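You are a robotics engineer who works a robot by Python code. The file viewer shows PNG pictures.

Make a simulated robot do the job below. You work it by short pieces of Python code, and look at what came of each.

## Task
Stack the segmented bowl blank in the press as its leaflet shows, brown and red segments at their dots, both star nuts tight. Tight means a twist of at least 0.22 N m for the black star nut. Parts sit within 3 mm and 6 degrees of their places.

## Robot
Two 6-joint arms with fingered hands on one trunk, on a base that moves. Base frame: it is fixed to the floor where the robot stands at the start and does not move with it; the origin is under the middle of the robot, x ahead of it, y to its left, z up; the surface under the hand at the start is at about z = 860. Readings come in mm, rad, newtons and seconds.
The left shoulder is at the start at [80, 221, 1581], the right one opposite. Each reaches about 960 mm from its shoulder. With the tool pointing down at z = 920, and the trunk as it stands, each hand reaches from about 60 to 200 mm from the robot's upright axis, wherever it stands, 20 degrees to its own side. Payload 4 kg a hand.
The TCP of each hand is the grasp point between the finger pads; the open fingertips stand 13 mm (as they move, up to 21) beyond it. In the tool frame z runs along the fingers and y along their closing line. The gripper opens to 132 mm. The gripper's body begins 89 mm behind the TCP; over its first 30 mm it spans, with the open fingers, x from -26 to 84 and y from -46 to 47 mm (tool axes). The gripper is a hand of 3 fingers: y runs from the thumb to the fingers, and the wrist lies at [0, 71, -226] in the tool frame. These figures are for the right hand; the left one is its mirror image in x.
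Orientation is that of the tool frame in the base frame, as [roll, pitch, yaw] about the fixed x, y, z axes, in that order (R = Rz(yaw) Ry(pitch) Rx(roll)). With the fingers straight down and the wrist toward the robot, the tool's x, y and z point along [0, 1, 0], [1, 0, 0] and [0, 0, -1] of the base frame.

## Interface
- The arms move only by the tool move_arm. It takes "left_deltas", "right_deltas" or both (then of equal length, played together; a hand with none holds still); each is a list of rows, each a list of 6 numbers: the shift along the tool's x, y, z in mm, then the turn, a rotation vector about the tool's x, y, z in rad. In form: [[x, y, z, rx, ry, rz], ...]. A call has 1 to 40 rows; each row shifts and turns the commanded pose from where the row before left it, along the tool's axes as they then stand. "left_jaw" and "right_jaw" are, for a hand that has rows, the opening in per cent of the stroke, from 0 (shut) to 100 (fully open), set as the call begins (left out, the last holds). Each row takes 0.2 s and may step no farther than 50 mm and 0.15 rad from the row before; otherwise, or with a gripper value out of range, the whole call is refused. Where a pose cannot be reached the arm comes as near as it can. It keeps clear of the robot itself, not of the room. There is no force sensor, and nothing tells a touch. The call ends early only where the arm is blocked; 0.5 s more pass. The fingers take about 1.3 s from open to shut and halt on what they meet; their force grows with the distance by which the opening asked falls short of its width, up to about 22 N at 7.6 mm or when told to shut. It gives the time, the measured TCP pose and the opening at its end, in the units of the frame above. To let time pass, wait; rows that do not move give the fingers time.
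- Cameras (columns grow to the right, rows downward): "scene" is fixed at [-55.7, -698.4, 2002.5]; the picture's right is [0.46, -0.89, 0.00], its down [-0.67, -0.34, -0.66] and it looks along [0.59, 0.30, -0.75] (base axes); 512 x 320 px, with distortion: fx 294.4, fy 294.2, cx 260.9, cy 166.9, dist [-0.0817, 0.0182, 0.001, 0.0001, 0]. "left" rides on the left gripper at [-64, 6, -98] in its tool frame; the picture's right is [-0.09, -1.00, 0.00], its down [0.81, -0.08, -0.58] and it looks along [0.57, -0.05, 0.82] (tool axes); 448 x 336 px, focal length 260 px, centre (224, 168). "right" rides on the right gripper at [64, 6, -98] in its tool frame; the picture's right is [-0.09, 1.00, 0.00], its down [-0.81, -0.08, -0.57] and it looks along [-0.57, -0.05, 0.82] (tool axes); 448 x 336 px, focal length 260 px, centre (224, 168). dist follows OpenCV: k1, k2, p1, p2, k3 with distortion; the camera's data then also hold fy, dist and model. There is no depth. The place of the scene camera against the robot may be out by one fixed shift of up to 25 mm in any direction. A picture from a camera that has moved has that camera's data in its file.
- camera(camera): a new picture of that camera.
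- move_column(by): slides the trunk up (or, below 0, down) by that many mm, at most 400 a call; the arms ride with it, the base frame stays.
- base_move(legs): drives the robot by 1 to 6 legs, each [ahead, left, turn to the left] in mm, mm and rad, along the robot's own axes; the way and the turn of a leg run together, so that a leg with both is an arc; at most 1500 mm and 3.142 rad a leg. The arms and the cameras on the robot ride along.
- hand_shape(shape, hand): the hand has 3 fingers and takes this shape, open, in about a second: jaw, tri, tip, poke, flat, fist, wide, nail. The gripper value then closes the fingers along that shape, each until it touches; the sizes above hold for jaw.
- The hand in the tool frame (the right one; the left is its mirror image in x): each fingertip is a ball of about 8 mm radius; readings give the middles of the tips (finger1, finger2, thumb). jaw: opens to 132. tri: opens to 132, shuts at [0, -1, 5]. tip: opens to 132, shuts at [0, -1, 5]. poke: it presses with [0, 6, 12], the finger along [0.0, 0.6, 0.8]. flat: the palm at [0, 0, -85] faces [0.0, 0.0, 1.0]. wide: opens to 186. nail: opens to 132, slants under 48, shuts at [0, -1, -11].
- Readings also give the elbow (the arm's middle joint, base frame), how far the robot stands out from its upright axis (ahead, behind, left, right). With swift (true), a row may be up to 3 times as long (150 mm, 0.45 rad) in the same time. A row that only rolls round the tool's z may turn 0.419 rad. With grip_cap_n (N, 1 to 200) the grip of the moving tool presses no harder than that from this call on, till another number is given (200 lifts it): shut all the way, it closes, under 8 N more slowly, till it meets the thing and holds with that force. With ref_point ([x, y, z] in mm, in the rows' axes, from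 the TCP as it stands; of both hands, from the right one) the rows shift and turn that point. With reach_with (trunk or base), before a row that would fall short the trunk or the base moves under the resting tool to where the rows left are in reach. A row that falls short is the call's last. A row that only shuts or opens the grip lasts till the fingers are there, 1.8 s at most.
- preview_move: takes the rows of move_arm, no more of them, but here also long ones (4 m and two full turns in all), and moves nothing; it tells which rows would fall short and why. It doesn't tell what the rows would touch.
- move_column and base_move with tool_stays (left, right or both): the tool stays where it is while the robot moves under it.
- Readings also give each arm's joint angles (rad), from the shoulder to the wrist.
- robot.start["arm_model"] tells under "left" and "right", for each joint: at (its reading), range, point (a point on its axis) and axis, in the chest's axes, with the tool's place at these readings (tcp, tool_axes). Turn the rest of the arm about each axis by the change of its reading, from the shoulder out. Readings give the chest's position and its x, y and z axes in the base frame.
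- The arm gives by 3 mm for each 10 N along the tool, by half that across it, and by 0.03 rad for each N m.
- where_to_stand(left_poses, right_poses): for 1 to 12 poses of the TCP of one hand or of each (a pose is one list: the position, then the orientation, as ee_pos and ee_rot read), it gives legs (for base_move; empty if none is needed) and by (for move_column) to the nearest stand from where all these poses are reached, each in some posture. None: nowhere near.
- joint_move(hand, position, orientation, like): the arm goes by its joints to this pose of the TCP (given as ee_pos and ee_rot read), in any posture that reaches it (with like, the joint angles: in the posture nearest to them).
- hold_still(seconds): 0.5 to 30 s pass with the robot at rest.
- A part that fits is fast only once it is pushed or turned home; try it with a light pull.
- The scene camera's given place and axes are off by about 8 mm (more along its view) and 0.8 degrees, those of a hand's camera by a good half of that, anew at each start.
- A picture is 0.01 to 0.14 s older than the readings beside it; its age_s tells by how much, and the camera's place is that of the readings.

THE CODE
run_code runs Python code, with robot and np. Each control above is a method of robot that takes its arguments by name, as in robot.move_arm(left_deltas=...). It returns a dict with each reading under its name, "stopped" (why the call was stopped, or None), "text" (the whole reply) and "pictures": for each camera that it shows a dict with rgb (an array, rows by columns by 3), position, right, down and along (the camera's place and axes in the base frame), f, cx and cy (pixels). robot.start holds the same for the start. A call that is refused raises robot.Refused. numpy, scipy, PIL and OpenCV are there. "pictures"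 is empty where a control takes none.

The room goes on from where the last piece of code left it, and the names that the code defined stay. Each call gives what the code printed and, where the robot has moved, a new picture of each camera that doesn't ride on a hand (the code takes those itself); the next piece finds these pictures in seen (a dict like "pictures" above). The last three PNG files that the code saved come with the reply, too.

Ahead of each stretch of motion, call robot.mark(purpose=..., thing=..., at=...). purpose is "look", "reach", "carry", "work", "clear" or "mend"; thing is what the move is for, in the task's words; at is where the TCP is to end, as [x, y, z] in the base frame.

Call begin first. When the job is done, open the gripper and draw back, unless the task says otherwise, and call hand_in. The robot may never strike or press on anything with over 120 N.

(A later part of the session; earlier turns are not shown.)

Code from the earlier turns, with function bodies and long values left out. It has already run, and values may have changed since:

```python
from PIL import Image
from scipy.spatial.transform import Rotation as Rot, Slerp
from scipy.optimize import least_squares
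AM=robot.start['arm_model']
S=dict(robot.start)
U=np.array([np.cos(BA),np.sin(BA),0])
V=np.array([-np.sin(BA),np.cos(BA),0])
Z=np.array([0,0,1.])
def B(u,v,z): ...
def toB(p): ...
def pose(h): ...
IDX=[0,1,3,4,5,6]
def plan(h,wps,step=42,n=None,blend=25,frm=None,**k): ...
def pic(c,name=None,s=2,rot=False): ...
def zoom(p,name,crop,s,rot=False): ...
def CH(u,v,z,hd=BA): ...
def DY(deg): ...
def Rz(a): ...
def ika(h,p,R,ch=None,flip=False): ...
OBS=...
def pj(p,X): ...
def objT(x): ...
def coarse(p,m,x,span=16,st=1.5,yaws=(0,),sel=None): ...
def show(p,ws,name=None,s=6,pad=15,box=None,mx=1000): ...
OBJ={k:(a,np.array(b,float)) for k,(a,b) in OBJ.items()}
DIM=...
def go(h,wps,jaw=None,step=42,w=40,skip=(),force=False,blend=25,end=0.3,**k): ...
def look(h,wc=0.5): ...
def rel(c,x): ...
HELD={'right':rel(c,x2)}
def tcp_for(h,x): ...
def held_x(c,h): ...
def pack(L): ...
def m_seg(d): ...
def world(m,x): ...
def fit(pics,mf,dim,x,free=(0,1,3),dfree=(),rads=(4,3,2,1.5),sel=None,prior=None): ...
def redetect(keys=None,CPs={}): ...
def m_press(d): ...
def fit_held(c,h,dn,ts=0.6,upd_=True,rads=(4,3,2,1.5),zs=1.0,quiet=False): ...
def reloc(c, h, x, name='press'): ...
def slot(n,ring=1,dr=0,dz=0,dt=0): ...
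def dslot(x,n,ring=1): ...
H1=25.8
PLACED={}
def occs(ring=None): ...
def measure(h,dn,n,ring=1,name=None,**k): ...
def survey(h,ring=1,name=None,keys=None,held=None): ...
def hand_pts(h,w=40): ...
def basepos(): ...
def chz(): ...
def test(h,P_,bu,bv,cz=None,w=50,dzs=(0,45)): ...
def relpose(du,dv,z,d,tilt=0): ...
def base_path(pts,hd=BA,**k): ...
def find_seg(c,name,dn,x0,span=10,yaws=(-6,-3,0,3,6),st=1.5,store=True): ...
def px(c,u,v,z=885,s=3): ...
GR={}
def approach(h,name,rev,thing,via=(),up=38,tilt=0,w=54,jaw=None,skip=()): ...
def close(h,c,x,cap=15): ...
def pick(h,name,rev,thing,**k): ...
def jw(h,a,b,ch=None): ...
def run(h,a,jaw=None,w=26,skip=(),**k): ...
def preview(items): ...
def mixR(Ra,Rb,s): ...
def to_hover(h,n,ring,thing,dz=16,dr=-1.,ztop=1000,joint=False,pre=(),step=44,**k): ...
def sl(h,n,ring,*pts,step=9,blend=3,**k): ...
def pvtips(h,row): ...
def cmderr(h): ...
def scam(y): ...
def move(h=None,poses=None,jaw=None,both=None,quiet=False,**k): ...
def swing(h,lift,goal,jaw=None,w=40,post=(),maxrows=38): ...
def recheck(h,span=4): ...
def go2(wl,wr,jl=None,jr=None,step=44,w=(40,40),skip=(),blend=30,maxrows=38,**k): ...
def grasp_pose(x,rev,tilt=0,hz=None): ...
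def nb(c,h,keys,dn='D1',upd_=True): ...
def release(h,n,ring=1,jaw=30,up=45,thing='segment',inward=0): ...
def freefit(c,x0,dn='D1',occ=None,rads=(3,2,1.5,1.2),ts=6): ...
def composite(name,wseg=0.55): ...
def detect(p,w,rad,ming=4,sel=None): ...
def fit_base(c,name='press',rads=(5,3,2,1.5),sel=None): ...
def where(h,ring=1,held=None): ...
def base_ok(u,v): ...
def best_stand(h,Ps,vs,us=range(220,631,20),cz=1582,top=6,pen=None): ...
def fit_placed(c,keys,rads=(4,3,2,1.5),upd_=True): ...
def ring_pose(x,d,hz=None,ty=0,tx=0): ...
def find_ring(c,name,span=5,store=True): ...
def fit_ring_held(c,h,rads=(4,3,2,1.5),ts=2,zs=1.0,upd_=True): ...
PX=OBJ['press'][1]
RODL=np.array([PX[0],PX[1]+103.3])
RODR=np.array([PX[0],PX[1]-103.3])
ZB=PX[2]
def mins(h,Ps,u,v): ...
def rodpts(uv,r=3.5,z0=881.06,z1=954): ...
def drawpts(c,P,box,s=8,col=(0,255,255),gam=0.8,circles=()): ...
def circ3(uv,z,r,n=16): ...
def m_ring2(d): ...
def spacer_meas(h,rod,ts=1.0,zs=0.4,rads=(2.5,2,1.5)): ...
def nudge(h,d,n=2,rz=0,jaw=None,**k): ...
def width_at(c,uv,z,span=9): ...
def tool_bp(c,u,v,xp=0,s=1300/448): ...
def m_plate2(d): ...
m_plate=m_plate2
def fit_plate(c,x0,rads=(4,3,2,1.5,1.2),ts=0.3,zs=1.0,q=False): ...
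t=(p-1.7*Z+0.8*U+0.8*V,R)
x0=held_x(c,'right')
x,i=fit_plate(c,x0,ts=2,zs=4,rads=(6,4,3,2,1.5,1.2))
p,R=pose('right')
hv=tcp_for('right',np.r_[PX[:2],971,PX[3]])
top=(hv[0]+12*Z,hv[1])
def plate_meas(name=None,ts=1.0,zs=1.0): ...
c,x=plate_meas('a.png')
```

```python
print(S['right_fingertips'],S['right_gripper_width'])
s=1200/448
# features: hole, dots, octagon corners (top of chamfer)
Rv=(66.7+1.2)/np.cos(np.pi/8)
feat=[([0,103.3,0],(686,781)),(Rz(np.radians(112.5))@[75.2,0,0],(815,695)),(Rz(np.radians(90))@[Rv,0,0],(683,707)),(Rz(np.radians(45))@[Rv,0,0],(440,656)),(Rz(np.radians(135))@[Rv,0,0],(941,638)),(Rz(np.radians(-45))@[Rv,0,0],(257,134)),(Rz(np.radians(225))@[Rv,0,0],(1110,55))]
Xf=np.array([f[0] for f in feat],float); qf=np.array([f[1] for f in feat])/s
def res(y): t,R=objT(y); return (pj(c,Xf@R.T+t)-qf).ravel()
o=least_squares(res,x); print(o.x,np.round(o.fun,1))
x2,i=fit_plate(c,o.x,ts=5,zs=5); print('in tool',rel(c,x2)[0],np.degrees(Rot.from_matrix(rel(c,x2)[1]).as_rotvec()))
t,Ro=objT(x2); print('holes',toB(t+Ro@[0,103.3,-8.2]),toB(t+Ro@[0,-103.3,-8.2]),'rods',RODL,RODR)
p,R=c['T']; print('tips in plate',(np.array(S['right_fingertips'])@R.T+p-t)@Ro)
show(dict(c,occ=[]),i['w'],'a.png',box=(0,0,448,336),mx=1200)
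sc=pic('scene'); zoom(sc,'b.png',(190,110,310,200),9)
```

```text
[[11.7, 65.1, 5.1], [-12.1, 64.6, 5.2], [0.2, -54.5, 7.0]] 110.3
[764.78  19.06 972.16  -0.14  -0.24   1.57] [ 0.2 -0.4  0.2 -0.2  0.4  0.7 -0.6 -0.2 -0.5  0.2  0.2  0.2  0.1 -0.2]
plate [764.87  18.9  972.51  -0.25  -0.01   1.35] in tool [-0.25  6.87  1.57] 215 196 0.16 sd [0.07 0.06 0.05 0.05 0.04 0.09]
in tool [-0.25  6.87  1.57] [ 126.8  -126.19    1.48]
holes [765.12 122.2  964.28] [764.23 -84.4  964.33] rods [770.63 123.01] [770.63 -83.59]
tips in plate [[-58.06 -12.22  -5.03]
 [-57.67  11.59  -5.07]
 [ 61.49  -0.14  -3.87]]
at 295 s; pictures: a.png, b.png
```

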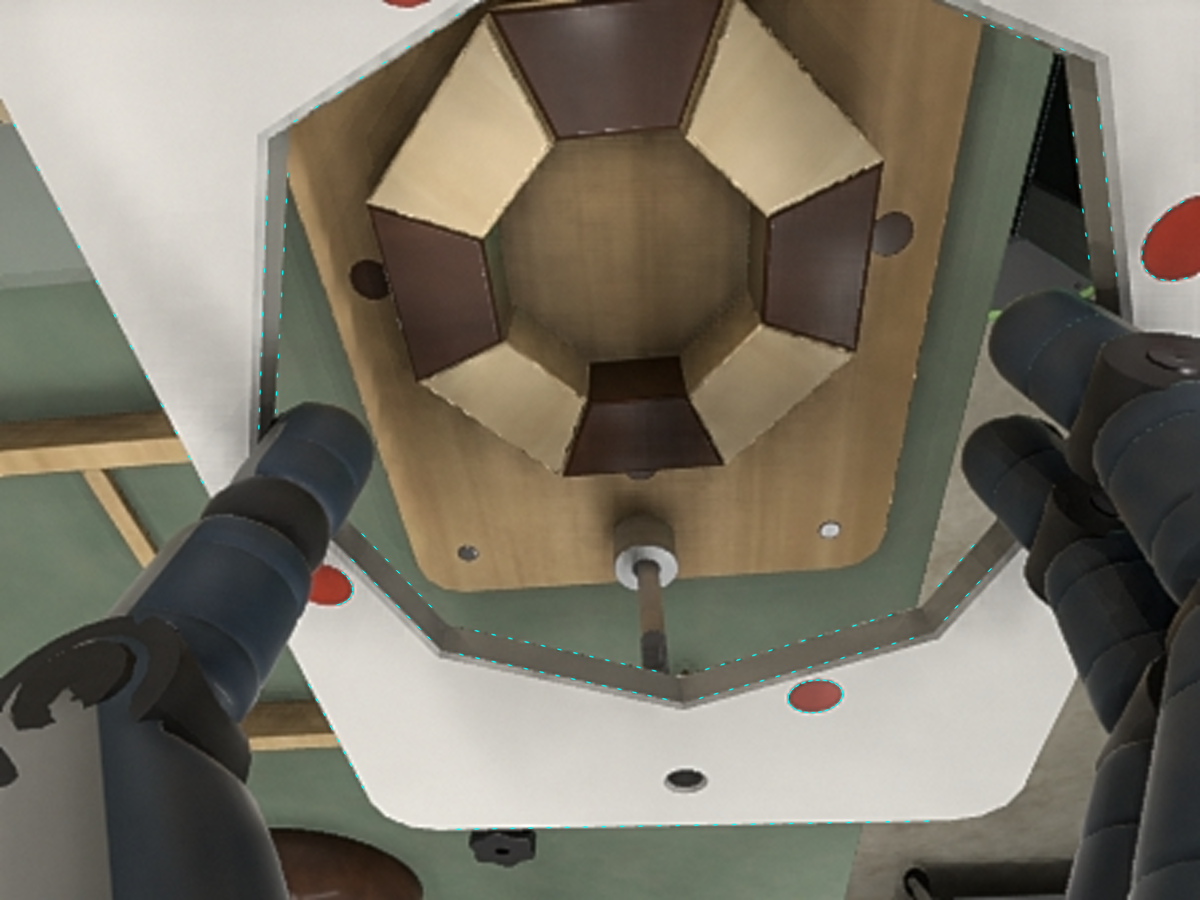

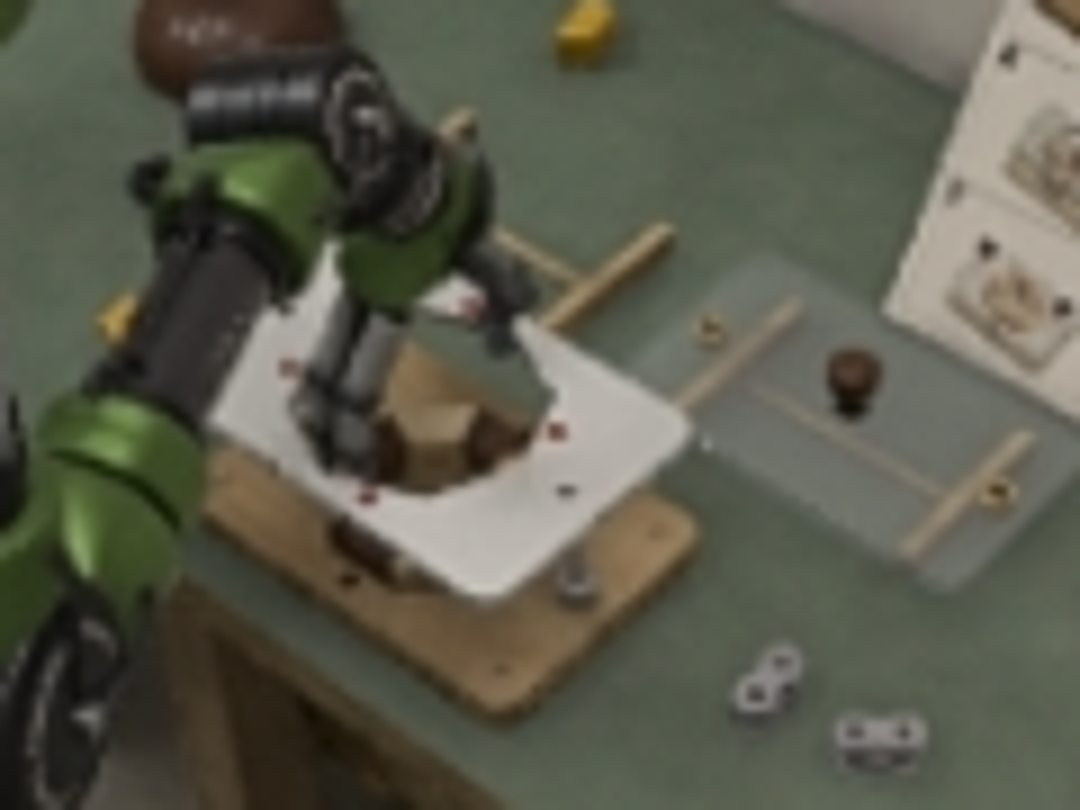

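```python
HELD['right']=rel(c,x2)
t=tcp_for('right',np.r_[PX[:2],966.5,PX[3]]); p,R=pose('right')
move('right',plan('right',[t],n=3)); print(S['right_fingertips'],S['right_gripper_width'])
_pm=plate_meas
def plate_meas(name=None,**k):
    c=look('right'); x0=held_x(c,'right'); xx=coarse(c,m_plate(DIM['plate']),x0,7,0.7); x,i=fit_plate(c,xx,ts=3,zs=3,q=True,rads=(6,4,3,2)); print('coarse shift',x-x0); HELD['right']=rel(c,x)
    return _pm(name,**k)
c,x=plate_meas('a.png')
```

```text
right t 295.8 atB [775.93  19.71 968.4 ] err [-1.54  0.21  0.16] 0.002 w 110.4
[[11.7, 65.1, 5.1], [-12.1, 64.6, 5.2], [0.2, -54.5, 7.0]] 110.4
coarse shift [-0.22  0.01 -0.01  0.   -0.13  0.02]
in hand [-0.26  7.09  1.58] slip [ 0.  0. -0. -0.  0.  0.] 215 194 0.16
press off [ 0.4  -0.65  0.23 -0.02 -0.01  0.02] 401 304 0.27 own 118 sd [0.06 0.09 0.14]
>> centre [-1.66  0.93] yaw 0.15 tilt [-0.13 -0.03] left hole [ -1.9    0.91 958.38] right hole [ -1.42   0.92 958.84]
at 296 s; pictures: scene, a.png
```

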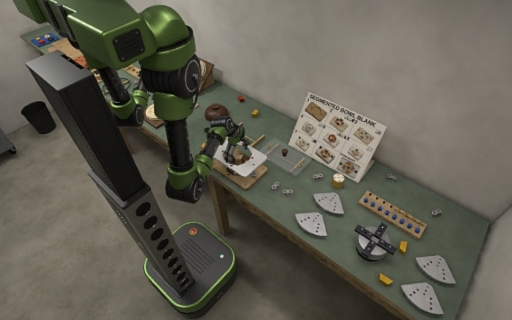

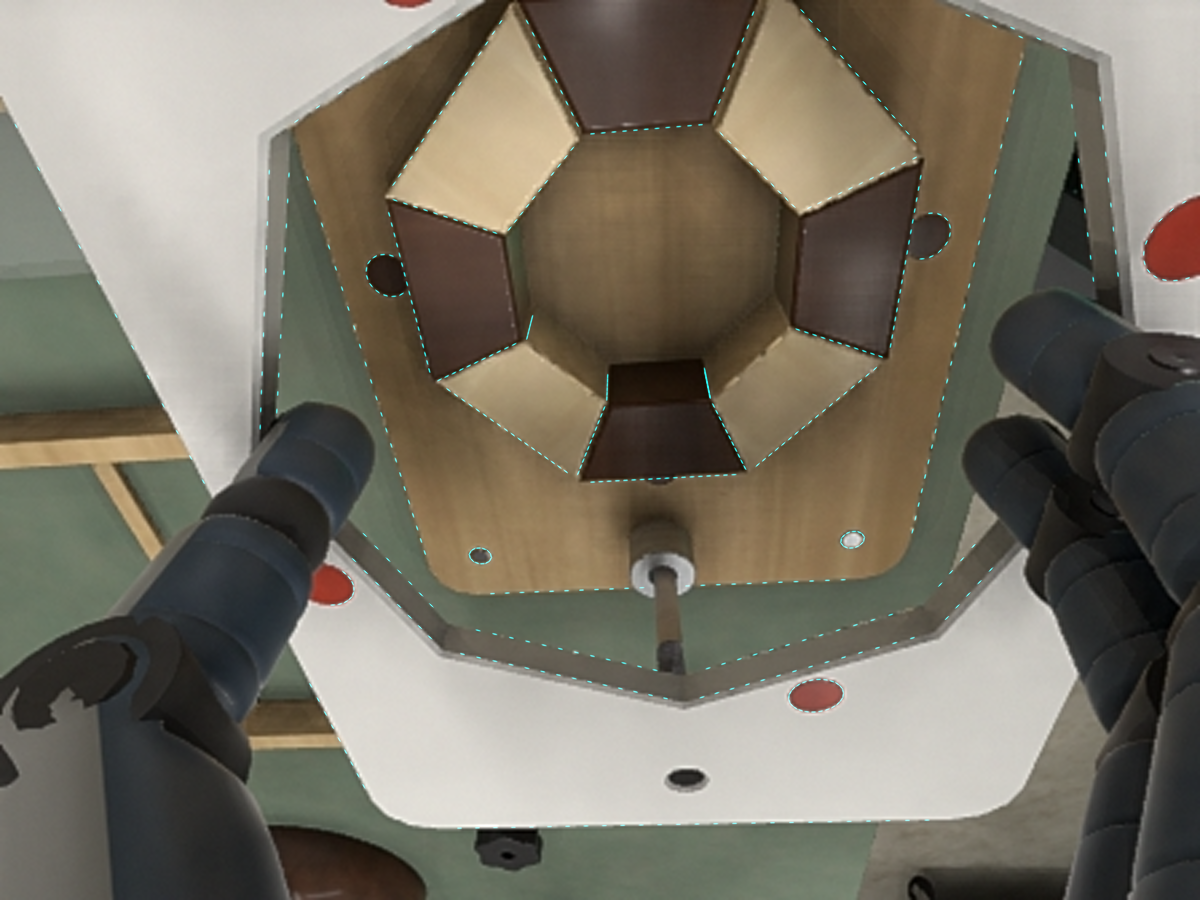

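```python
nudge('right',[1.6,-0.9,-2.4]); c,x=plate_meas()
```

```text
right t 296.8 atB [778.04  18.03 966.3 ] err [ 0.42 -1.5   0.12] 0.001 w 110.4
coarse shift [-0.01  0.01  0.   -0.   -0.   -0.01]
in hand [-0.27  7.09  1.58] slip [ 0.  0. -0. -0. -0.  0.] 211 196 0.16
press off [ 0.42 -0.09 -0.45  0.01  0.01  0.02] 395 294 0.27 own 119 sd [0.06 0.09 0.14]
>> centre [ 0.24 -0.04] yaw 0.12 tilt [-0.16 -0.  ] left hole [  0.04  -0.06 955.23] right hole [  0.44  -0.06 955.81]
at 297 s; pictures: scene
```

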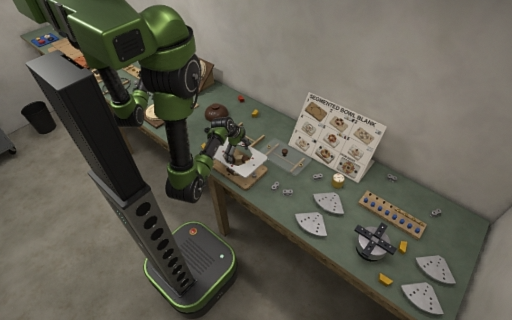

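```python
p,R=pose('right'); move('right',[(p-z*Z,R) for z in (1.5,4,7,10)]); c,x=plate_meas('a.png')
```

```text
right t 298.1 atB [778.73  20.02 957.  ] err [0.8  0.57 1.52] 0.002 w 110.4
coarse shift [ 0.03 -0.02 -0.01 -0.01 -0.02  0.  ]
in hand [-0.26  7.05  1.59] slip [ 0.  0. -0. -0. -0.  0.] 206 191 0.18
press off [ 0.8   0.41 -0.02  0.03 -0.01  0.03] 384 287 0.25 own 108 sd [0.06 0.09 0.14]
>> centre [0.29 0.88] yaw 0.11 tilt [-0.2   0.01] left hole [  0.1    0.85 945.99] right hole [  0.47   0.85 946.71]
at 298 s; pictures: scene, a.png
```

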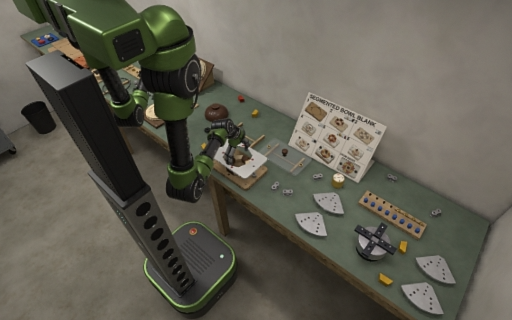

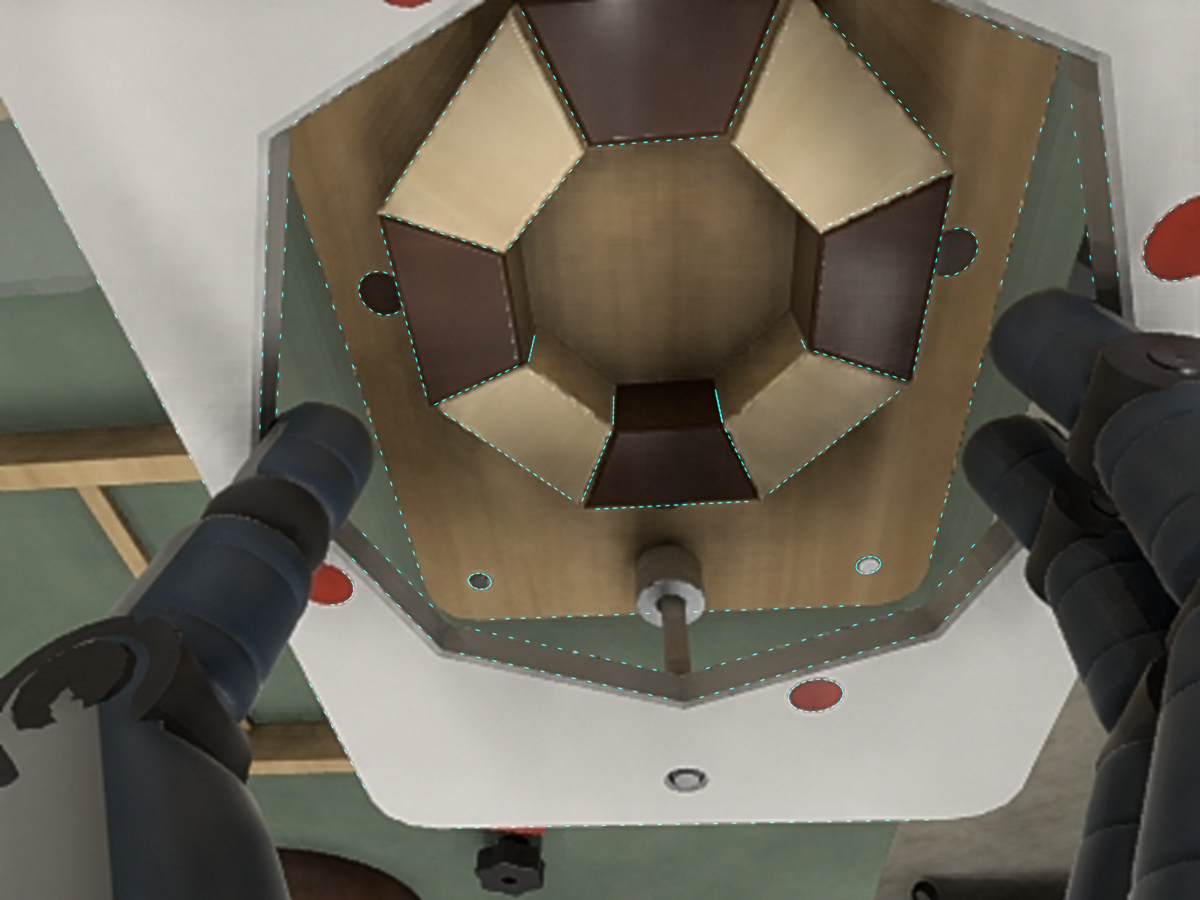

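```python
p,R=pose('right'); dz=x[2]-914.3; d=-0.3*U-0.7*V
go('right',[(p+d-8*Z,R),(p+d-dz*Z,R)],step=10,w=110,skip=('table',),blend=3); print(S['right_fingertips'],S['right_gripper_width']); c,x=plate_meas('a.png'); print(x)
```

```text
right rows 6 dq 0.03 margin 0.40 clear 50 ('rodR', 34, 5) q [-0.42, -0.3, 1.77, -0.38, -0.82, -2.56]
right t 299.8 atB [777.31  17.15 915.8 ] err [-0.32 -2.53 -0.27] 0.001 w 110.8
[[11.7, 65.1, 5.1], [-11.8, 64.9, 6.4], [0.2, -54.5, 7.0]] 110.8
coarse shift [-0.11  0.04 -0.09 -0.02 -0.87 -0.03]
in hand [-0.29  7.16  1.68] slip [ 0.   -0.01  0.   -0.   -0.    0.01] 218 208 0.15
press off [ 0.04 -0.97  0.32  0.05  0.01  0.01] 221 166 0.23 own 13 sd [0.07 0.09 0.17]
>> centre [-0.12 -0.55] yaw 0.07 tilt [-1.02 -0.02] left hole [ -0.23  -0.72 902.94] right hole [ -0.01  -0.68 906.63]
[770.51  19.16 912.98   0.06  -1.02  -0.02]
at 300 s; pictures: scene, a.png
```

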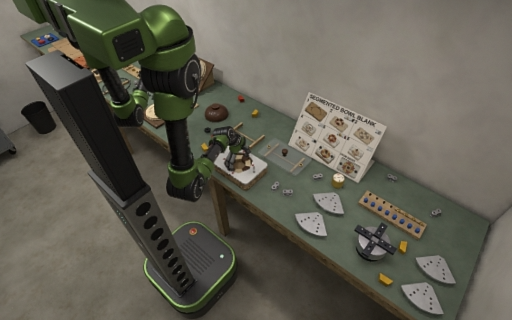

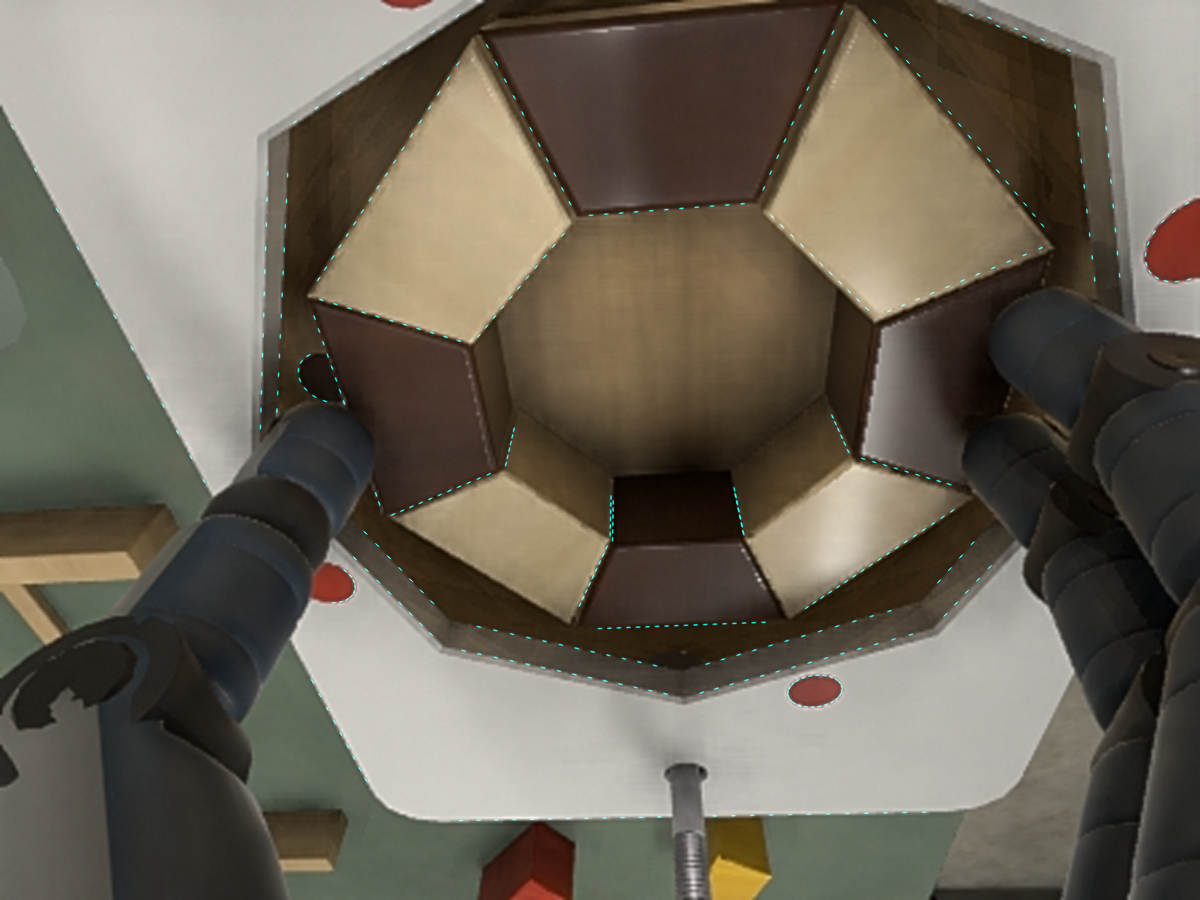

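```python
p,R=pose('right'); robot.mark(purpose='clear',thing='white plate',at=(p+60*Z).tolist())
t=(p-3.8*U+0.6*Z+0.4*V,R); move('right',[t],56.5); print(S['right_fingertips'])
p,R=pose('right'); move('right',[(p+0.5*Z,R),(p+2*Z,R),(p+10*Z,R),(p+30*Z,R),(p+50*Z,R),(p+62*Z,R)],38); print(S['right_fingertips'])
c=look('right'); x,i=fit_plate(c,np.r_[PX[:2],905.4,0,0,0],ts=1,zs=2)
show(c,i['w'],'a.png',box=(0,0,448,336),mx=1200)
```

```text
right t 300.5 atB [775.62  18.31 917.1 ] err [ 1.79 -1.    1.66] 0.002 w 98.0
[[11.7, 54.5, 6.0], [-12.3, 55.3, 6.9], [0.1, -50.9, 5.8]]
right t 303.4 atB [775.45  18.17 977.4 ] err [-0.17 -0.14 -1.7 ] 0.001 w 69.7
[[11.8, 43.0, 5.2], [-11.8, 42.9, 5.4], [0.0, -44.3, 3.7]]
plate [771.2   18.96 906.43   0.01  -0.06   0.01] in tool [-0.33  6.08 70.81] 260 259 0.13 sd [0.09 0.07 0.08 0.06 0.07 0.15]
at 303 s; pictures: scene, a.png
```

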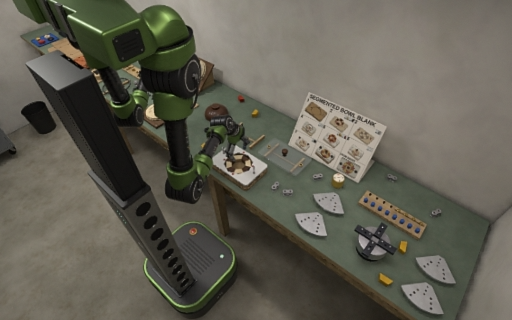

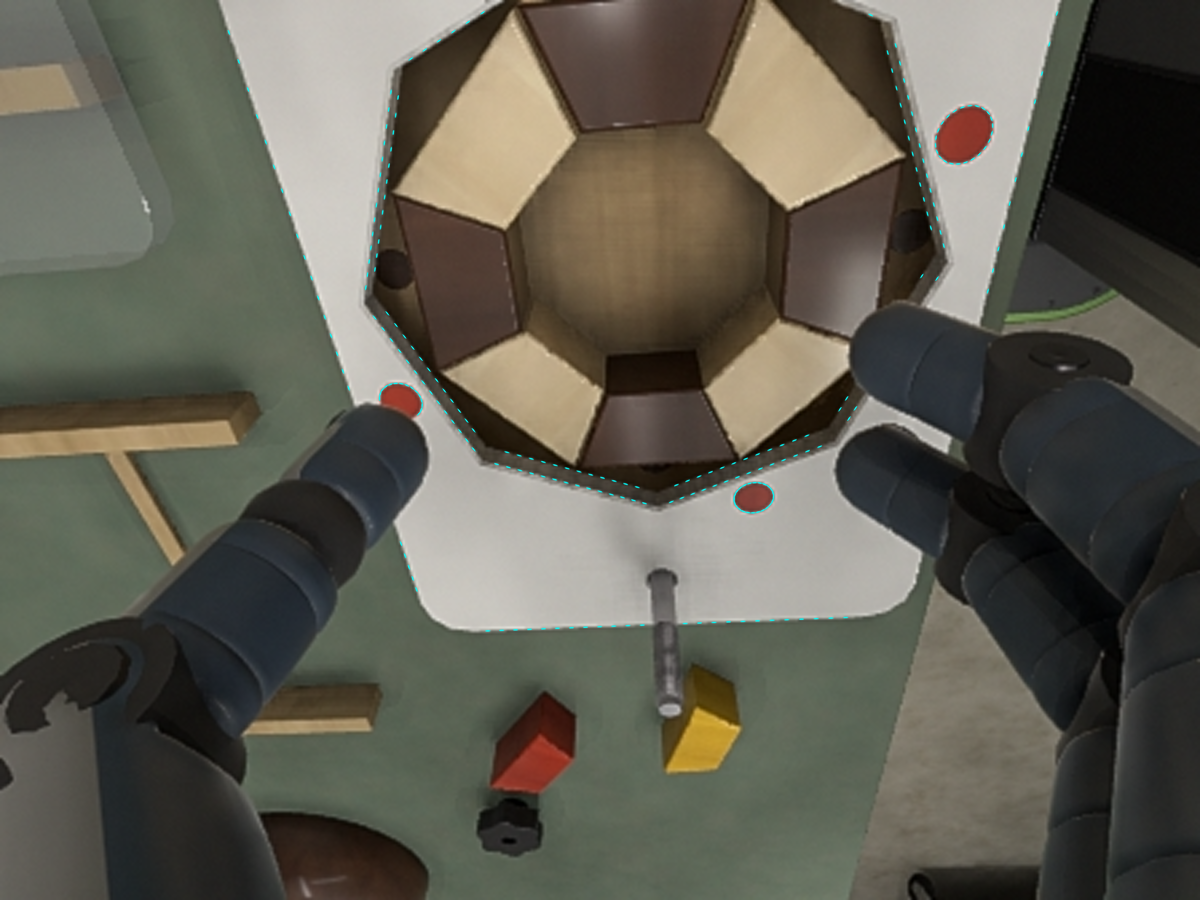

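```python
OCT=np.array([[np.cos(a),np.sin(a)] for a in np.pi/8+np.arange(8)*np.pi/4])
def through(xpl,m=1.5):
    t,Ro=objT(xpl)
    def sel(p,w):
        o=Ro.T@(p['position']-t); X=(w[0]-t)@Ro; ok=np.ones(len(X),bool); out=np.ones(len(X),bool)
        for z in (0,-8.2):
            zz=np.maximum(z,X[:,2]); q=o+(X-o)*((zz-o[2])/(X[:,2]-o[2]))[:,None]; ok&=(q[:,:2]@OCT.T).max(1)<66.7-m; out&=(abs(q[:,0])>84.5)|(abs(q[:,1])>126.5)
        return ok|out
    return sel
c['occ']=occs(); xp,ip=fit_base(c,'press',sel=through(x)); c2=reloc(c,'right',xp,'press')
x2,i=fit_plate(c2,x,ts=0.3,zs=2); print('plate vs press',x2[:2]-PX[:2],x2[2]-ZB)
for k,xs in PLACED.items():
    cc=dict(c2,occ=[(v,DIM['D1']) for kk,v in PLACED.items() if kk!=k],occm=0.15)
    xx,_,ii=fit([cc],m_seg,DIM['D1'],xs,(0,1,3),rads=(3,2,1.5),sel=through(x2)); print(k,dslot(np.r_[xx,0,0],k[1])[:4],'was',dslot(np.r_[xs,0,0],k[1])[:4],ii['n'],ii['inl'])
print(DIM['D1'],H1,PX[2]-DIM['press'][1])
```

```text
press off [ 0.64 -0.35 -0.02 -0.    0.    0.01] 291 167 0.44 own 18 sd [0.1  0.13 0.29]
plate [770.57  19.31 906.46   0.01  -0.06   0.01] in tool [-0.33  6.08 70.81] 256 255 0.13 sd [0.08 0.07 0.08 0.06 0.07 0.14]
plate vs press [-0.07 -0.4 ] 25.39657070804492
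(1, 0) [-0.57  0.03 -0.17  1.25] was [-0.21 -0.34 -0.17  0.08] 61 32
(1, 225) [-0.49 -1.21  0.   -0.37] was [-0.2  -0.38  0.   -0.09] 50 39
(1, 135) [ 0.39 -0.04 -0.18  0.02] was [-0.14 -0.3  -0.18  0.42] 70 53
(1, 315) [-0.39  0.1  -0.2   0.04] was [-0.5   0.46 -0.2  -0.42] 53 50
(1, 180) [-0.07 -1.17 -0.19  2.02] was [-0.34 -0.74 -0.19 -0.35] 59 38
(1, 270) [ 0.02 -0.24 -0.26  0.  ] was [-0.05 -0.21 -0.26 -0.16] 28 28
(1, 90) [-0.57  0.39  0.17 -0.72] was [-0.06  0.55  0.17  0.16] 77 49
(1, 45) [-1.14  0.23 -0.29 -0.71] was [-1.38 -0.15 -0.29 -0.9 ] 76 68
[49.18 25.93 25.5 ] 25.8 874.384567030878
at 303 s; pictures: none, as the robot has not moved
```

```python
OBJ['plate2']=('plate',np.array([770.57,19.35,906.2,0.01])); H1=25.75
print(np.round(np.array(AM['right']['range'])[IDX],2).tolist())
def cls(h,P_,u,v):
    q,m=ika(h,*P_,CH(u,v,1582)); return q,m
def stands(h,P_,sign,us,vs,w=45,skip=('table',),dzs=(0,60)):
    out=[]
    for u in us:
        for v in vs:
            if not (base_ok(u,v) or (u<=425)): continue
            ch=CH(u,v,1582); r=[ika(h,P_[0]+dz*Z,P_[1],ch) for dz in dzs]; m=min(a[1] for a in r); q=r[0][0]
            s=np.sign(q[6])*(1 if h=='left' else -1)
            if s==sign and m>0.03: out.append((round(m,2),u,v))
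    return out
def summ(tag,o):
    if not o: print(tag,'NONE'); return
    d={}
    for m,u,v in o:
        if m>=0.08: d.setdefault(u,[]).append(v)
    print(tag,'best',max(o),{u:(min(v),max(v)) for u,v in d.items()})
US=(260,300,340,386,420,500,560,625)
def slotpose(n,rev): x=slot(n,2); return (B(x[0],x[1],x[2]+22.7),DY(n+(180 if rev else 0)))
for tag,h,P_,sg,vs in [('L r1 rev','left',grasp_pose(OBJ['r1'][1],True),1,range(-200,400,20)),('R y4 rev','right',grasp_pose(OBJ['y4'][1],True),1,range(-200,500,20)),
  ('L 292.5 rev','left',slotpose(292.5,1),1,range(-300,500,20)),('R 337.5 rev','right',slotpose(337.5,1),1,range(-300,500,20)),
  ('R y3','right',grasp_pose(OBJ['y3'][1],False),1,range(-300,900,20)),('L r2 rev','left',grasp_pose(OBJ['r2'][1],True),1,range(-300,900,20)),('L y3','left',grasp_pose(OBJ['y3'][1],False),1,range(-400,900,20)),('R r2 rev','right',grasp_pose(OBJ['r2'][1],True),1,range(-300,900,20)),
  ('L 202.5 rev','left',slotpose(202.5,1),1,range(-300,600,20)),('R 157.5','right',slotpose(157.5,0),1,range(-300,600,20)),('L 157.5','left',slotpose(157.5,0),1,range(-600,600,20)),
  ('R r3 rev','right',grasp_pose(OBJ['r3'][1],True),1,range(600,1240,20)),('L r4 rev','left',grasp_pose(OBJ['r4'][1],True),1,range(600,1240,20)),
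  ('R- 112.5 rev','right',slotpose(112.5,1),-1,range(-600,600,20)),('L 22.5 rev','left',slotpose(22.5,1),1,range(-700,600,20)),('R 22.5 rev','right',slotpose(22.5,1),1,range(-700,600,20)),('R- 22.5 rev','right',slotpose(22.5,1),-1,range(-700,600,20)),
  ('R- y1','right',grasp_pose(OBJ['y1'][1],False),-1,range(-700,0,20)),('L y2','left',grasp_pose(OBJ['y2'][1],False),1,range(-700,0,20)),('R y2','right',grasp_pose(OBJ['y2'][1],False),1,range(-700,0,20)),('L- y1','left',grasp_pose(OBJ['y1'][1],False),-1,range(-700,0,20)),
  ('R- 247.5','right',slotpose(247.5,0),-1,range(-400,600,20)),('L 67.5','left',slotpose(67.5,0),1,range(-400,600,20))]:
    summ(tag,stands(h,P_,sg,US,vs))
```

```text
[[-1.87, 1.87], [-1.15, 2.16], [0.03, 2.57], [-2.86, 2.86], [-2.01, 2.01], [-3.0, 3.0]]
L r1 rev best (np.float64(0.86), 340, 0) {260: (-180, 300), 300: (-200, 280), 340: (-200, 260), 386: (-200, 240), 420: (-200, 220), 500: (-200, -100), 560: (-200, -100), 625: (-200, -100)}
R y4 rev best (np.float64(0.86), 300, 300) {260: (120, 480), 300: (80, 480), 340: (60, 480), 386: (20, 480), 420: (20, 480)}
L 292.5 rev best (np.float64(0.79), 260, -40) {260: (-300, 160), 300: (-300, 200), 340: (-300, 240), 386: (-300, 280), 420: (-300, 220), 500: (-300, -100), 560: (-300, -100), 625: (-280, -100)}
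R 337.5 rev best (np.float64(0.8), 260, 40) {260: (-120, 320), 300: (-160, 320), 340: (-200, 300), 386: (-220, 300), 420: (-240, 300), 500: (-280, -100), 560: (-280, -100), 625: (-300, -100)}
R y3 best (np.float64(0.75), 625, 600) {560: (540, 720), 625: (540, 820)}
L r2 rev NONE
L y3 best (np.float64(0.4), 625, -100) {560: (-100, -100), 625: (-220, -100)}
R r2 rev best (np.float64(0.63), 625, 540) {560: (540, 760), 625: (540, 740)}
L 202.5 rev best (np.float64(0.32), 420, 240) {260: (100, 140), 300: (100, 180), 340: (120, 220), 386: (100, 260), 420: (80, 280), 625: (-160, -100)}
R 157.5 best (np.float64(0.76), 260, 140) {260: (-160, 340), 300: (-180, 340), 340: (-200, 320), 386: (-220, 320), 420: (-240, 320), 500: (-260, -100), 560: (-260, -100), 625: (-260, -180)}
L 157.5 best (np.float64(0.76), 260, -320) {260: (-600, -100), 300: (-600, -100), 340: (-600, -120), 386: (-600, -120), 420: (-600, -120), 500: (-600, -140), 560: (-600, -160)}
R r3 rev best (np.float64(0.86), 420, 1000) {260: (1000, 1220), 300: (940, 1220), 340: (900, 1220), 386: (860, 1220), 420: (820, 1220), 500: (780, 1220), 560: (760, 1220), 625: (740, 1220)}
L r4 rev best (np.float64(0.86), 560, 1160) {386: (740, 1080), 420: (660, 1160), 500: (600, 1220), 560: (700, 1220), 625: (760, 1220)}
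R- 112.5 rev best (np.float64(0.77), 500, -140) {260: (-120, 240), 300: (-160, 240), 340: (-200, 220), 386: (-220, 220), 420: (-240, 220), 500: (-280, -100), 560: (-300, -100), 625: (-320, -100)}
L 22.5 rev best (np.float64(0.7), 500, -600) {260: (-580, -480), 300: (-620, -460), 340: (-640, -440), 386: (-680, -400), 420: (-700, -380), 500: (-700, -320), 560: (-700, -280), 625: (-700, -240)}
R 22.5 rev best (np.float64(0.7), 500, -160) {260: (-120, -40), 300: (-160, -20), 340: (-200, 0), 386: (-240, 40), 420: (-260, 60), 500: (-280, -100), 560: (-300, -100), 625: (-320, -100)}
R- 22.5 rev best (np.float64(0.8), 260, 440) {260: (160, 580), 300: (160, 580), 340: (180, 580), 386: (180, 580), 420: (180, 580), 500: (540, 580), 560: (540, 580), 625: (540, 580)}
R- y1 best (np.float64(0.52), 625, -700) {300: (-700, -560), 340: (-700, -440), 386: (-700, -440), 420: (-700, -500), 500: (-700, -540), 560: (-700, -560), 625: (-700, -560)}
L y2 best (np.float64(0.38), 625, -560) {340: (-640, -640), 386: (-640, -600), 420: (-640, -580), 500: (-700, -540), 560: (-700, -520), 625: (-700, -500)}
R y2 best (np.float64(0.38), 625, -100) {340: (-200, -200), 386: (-200, -160), 420: (-200, -140), 500: (-260, -100), 560: (-380, -100), 625: (-520, -100)}
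L- y1 NONE
R- 247.5 best (np.float64(0.78), 260, 0) {260: (-280, 520), 300: (-300, 560), 340: (-340, 580), 386: (-280, 380), 420: (-220, 340)}
L 67.5 best (np.float64(0.66), 420, 260) {260: (-140, 200), 300: (-100, 260), 340: (-100, 300), 386: (-80, 340), 420: (-80, 360), 500: (-100, -100), 560: (-100, -100), 625: (-120, -100)}
at 303 s; pictures: none, as the robot has not moved
```

```python
OBS['rodL']=[766.5,774.7,119,127,955.5]; OBS['rodR']=[766.5,774.7,-87.6,-79.6,955.5]; OBS['plate2']=[687,854,-106,145,906.3]
STROKE={'left':132.,'right':186.}
def J(h,mm): return 100*mm/STROKE[h]
for nm in ('y4','r1'): find_seg(c2,nm,'D2',OBJ[nm][1],6,(-3,0,3),1,store=False)
g=grasp_pose(OBJ['y4'][1],True); p,R=pose('right')
via=[(B(765,110,995),mixR(R,g[1],0.4)),(B(756,225,985),mixR(R,g[1],0.95))]
ok=pick('right','y4',True,'yellow segment',via=via,jaw=J('right',48),w=60); print(ok,S['right_fingertips'])
```

```text
y4 [754.23 253.48 859.72 -17.76] 94 91 0.12 sd [0.17 1.05 0.67 0.48]
r1 [835.77 271.13 859.21 -35.54] 104 100 0.14 sd [0.26 1.06 0.66 0.55]
right rows 11 dq 0.14 margin 0.45 clear 8 ('table', 0, 10) q [-1.01, 0.17, 1.19, -0.72, -1.24, -1.61]
right t 306.2 atB [753.7  252.11 883.3 ] err [ 0.04 -1.48  0.95] 0.004 w 47.4
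y4 [754.75 253.41 859.74 -17.14] 80 70 0.2 sd [0.07 0.14 0.21 0.19]
to go [-0.84  0.15  0.78] yaw 0.6 good True
grip right t 307.9 w 20.7 [[12.0, 17.4, 4.6], [-12.2, 17.0, 4.4], [0.0, -18.5, 2.8]] [753.83 252.44 883.3 ]
held [755.3  253.72 860.43 -15.52   0.16  -0.23] in tool [-0.99 -0.7  22.72] change [ 0.42 -0.02  0.67  1.61  0.15 -0.24] 74 63 0.16
True [[12.0, 17.4, 4.6], [-12.2, 17.0, 4.4], [0.0, -18.5, 2.8]]
at 308 s; pictures: scene, a.png
```

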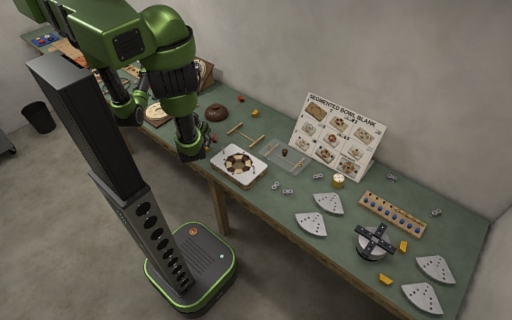

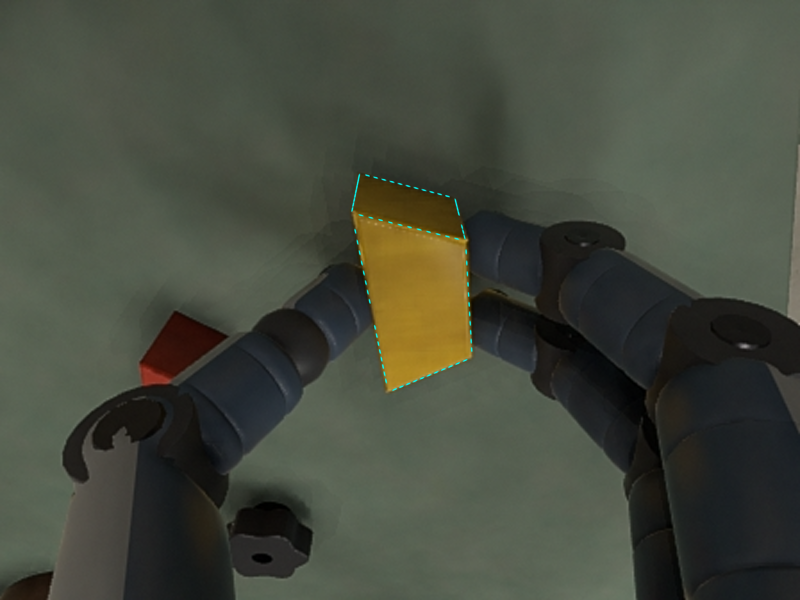

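```python
hv=tcp_for('right',slot(337.5,2,dr=-3,dz=13)); p,R=pose('right')
GR['left']=('r1',True,(0,0,2.2,0)); gl=grasp_pose(OBJ['r1'][1],True,GR['left'][2]); pl,Rl=pose('left')
robot.mark(purpose='carry',thing='yellow segment',at=tcp_for('right',slot(337.5,2))[0].tolist())
wr=[(np.r_[p[:2],997]-20*V,R),(np.r_[hv[0][:2],995]+25*V,hv[1]),(hv[0]+25*Z,hv[1]),hv]
wl=[(B(825,330,975),mixR(Rl,gl[1],0.8)),(gl[0]+42*Z,gl[1]),gl]
go2(wl,wr,jl=J('left',48),step=36,w=(50,24),blend=24)
c,d=measure('right','D2',337.5,2,'b.png')
ok,good,cl,xl=recheck('left')
```

```text
left rows 14 dq 0.11 margin 0.16 clear 8 ('table', 0, 13) q [-0.14, -0.14, 1.53, 0.43, -0.8, 2.45]
right rows 14 dq 0.13 margin 0.52 clear 15 ('plate2', 0, 13) q [-0.38, -0.17, 1.72, -0.56, -1.09, -2.19]
hands apart 115 step 36
left t 311.7 atB [835.24 268.24 882.4 ] err [ 1.13 -0.95  0.05] 0.002 w 48.3
right t 311.7 atB [814.29  -0.88 934.3 ] err [-3.29  0.17 -1.56] 0.007 w 20.2
held [816.01  -0.39 912.11 -22.82   0.56  -0.75] in tool [-0.76 -0.77 21.94] change [-0.03 -0.24  0.78 -0.43  0.2  -0.66] 75 49 0.34
plate2 off [-0.04 -0.    0.25 -0.05  0.02  0.02] 106 103 0.14 own 106 sd [0.07 0.06 0.14]
>> dr dt dz dyaw tilt [-5.36 -0.8  11.75 -0.28  0.55 -0.78]
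r1 [836.29 270.58 860.06 -35.85] 78 68 0.21 sd [0.06 0.13 0.25 0.22]
to go [0.38 0.76 0.39] yaw -0.3 good True
at 312 s; pictures: scene, b.png, a.png
```

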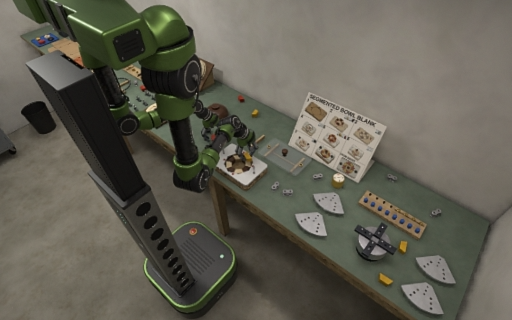

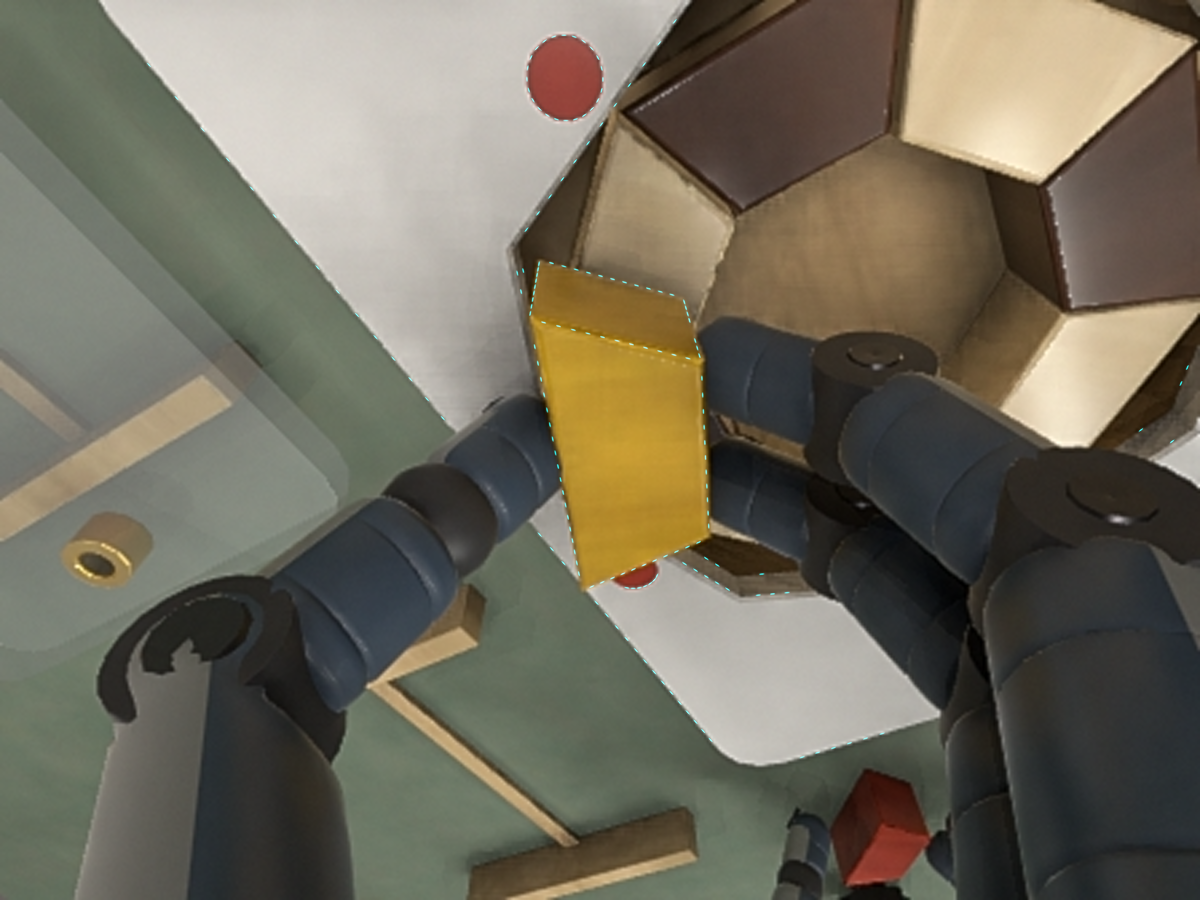

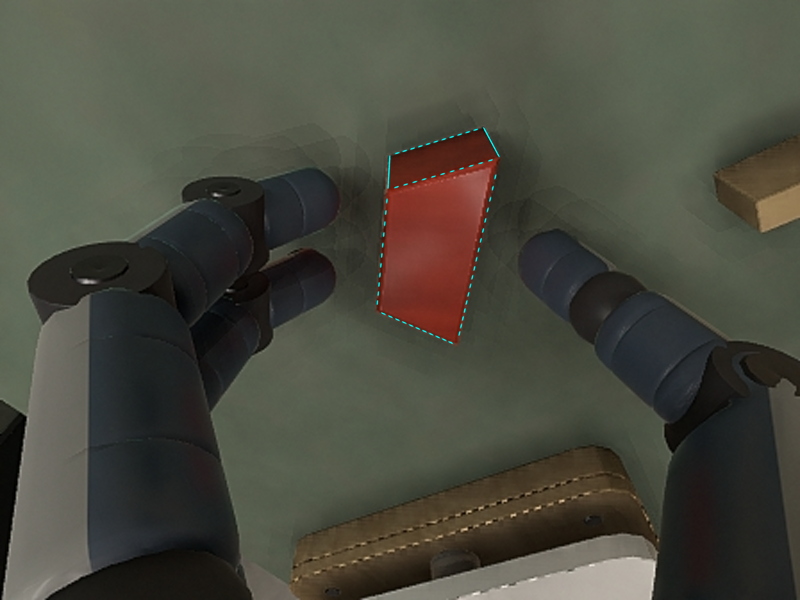

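```python
HELD['left']=rel(cl,xl)
def sl_plan(h,n,*pts,step=9,blend=3,keepR=False,nrows=None):
    R0=pose(h)[1]; wl=[]
    for q in pts:
        s=slot(n,2,dr=q[0],dz=q[1],dt=q[2] if len(q)>2 else 0); t=tcp_for(h,s)
        if keepR: t=(B(*s[:3])-R0@HELD[h][0],R0)
        wl.append(t)
    return plan(h,wl,step=step,blend=blend,n=nrows,end=0.3)
a=sl_plan('right',337.5,(-3.2,6,0),(-2.2,1.2,0),nrows=4,keepR=True)
move(both={'right':(a,None),'left':([pose('left')]*len(a),0)},grip_cap_n=15)
c,d=measure('right','D2',337.5,2,'b.png',rads=(2.5,1.5,1.2))
cl=look('left'); xl,il=fit_held(cl,'left','D2',rads=(6,4,3,2,1.5),ts=0.4,zs=0.6); show(cl,il['w'],'a.png',box=(100,30,350,250),mx=800)
```

```text
right t 313.3 atB [818.35  -1.62 925.3 ] err [ 0.09 -0.39  2.03] 0.002 w 20.2
left t 313.3 atB [835.14 268.22 882.6 ] err [-0.29 -0.74 -0.15] 0.001 w 21.3
held [819.78  -0.26 902.13 -23.03   0.69  -1.23] in tool [-0.97 -1.   22.19] change [ 0.29  0.1  -0.25 -0.21  0.16 -0.42] 71 56 0.25
plate2 off [ 0.12 -0.28  0.2  -0.03  0.    0.01] 116 113 0.09 own 116 sd [0.05 0.06 0.13]
>> dr dt dz dyaw tilt [-2.18  0.95  1.81 -0.52  0.69 -1.24]
held [835.89 270.65 859.97 -35.55   0.04  -0.13] in tool [-1.72  0.5  22.98] change [-0.25  0.09 -0.29  0.3   0.04 -0.13] 77 57 0.19
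at 313 s; pictures: scene, b.png, a.png
```

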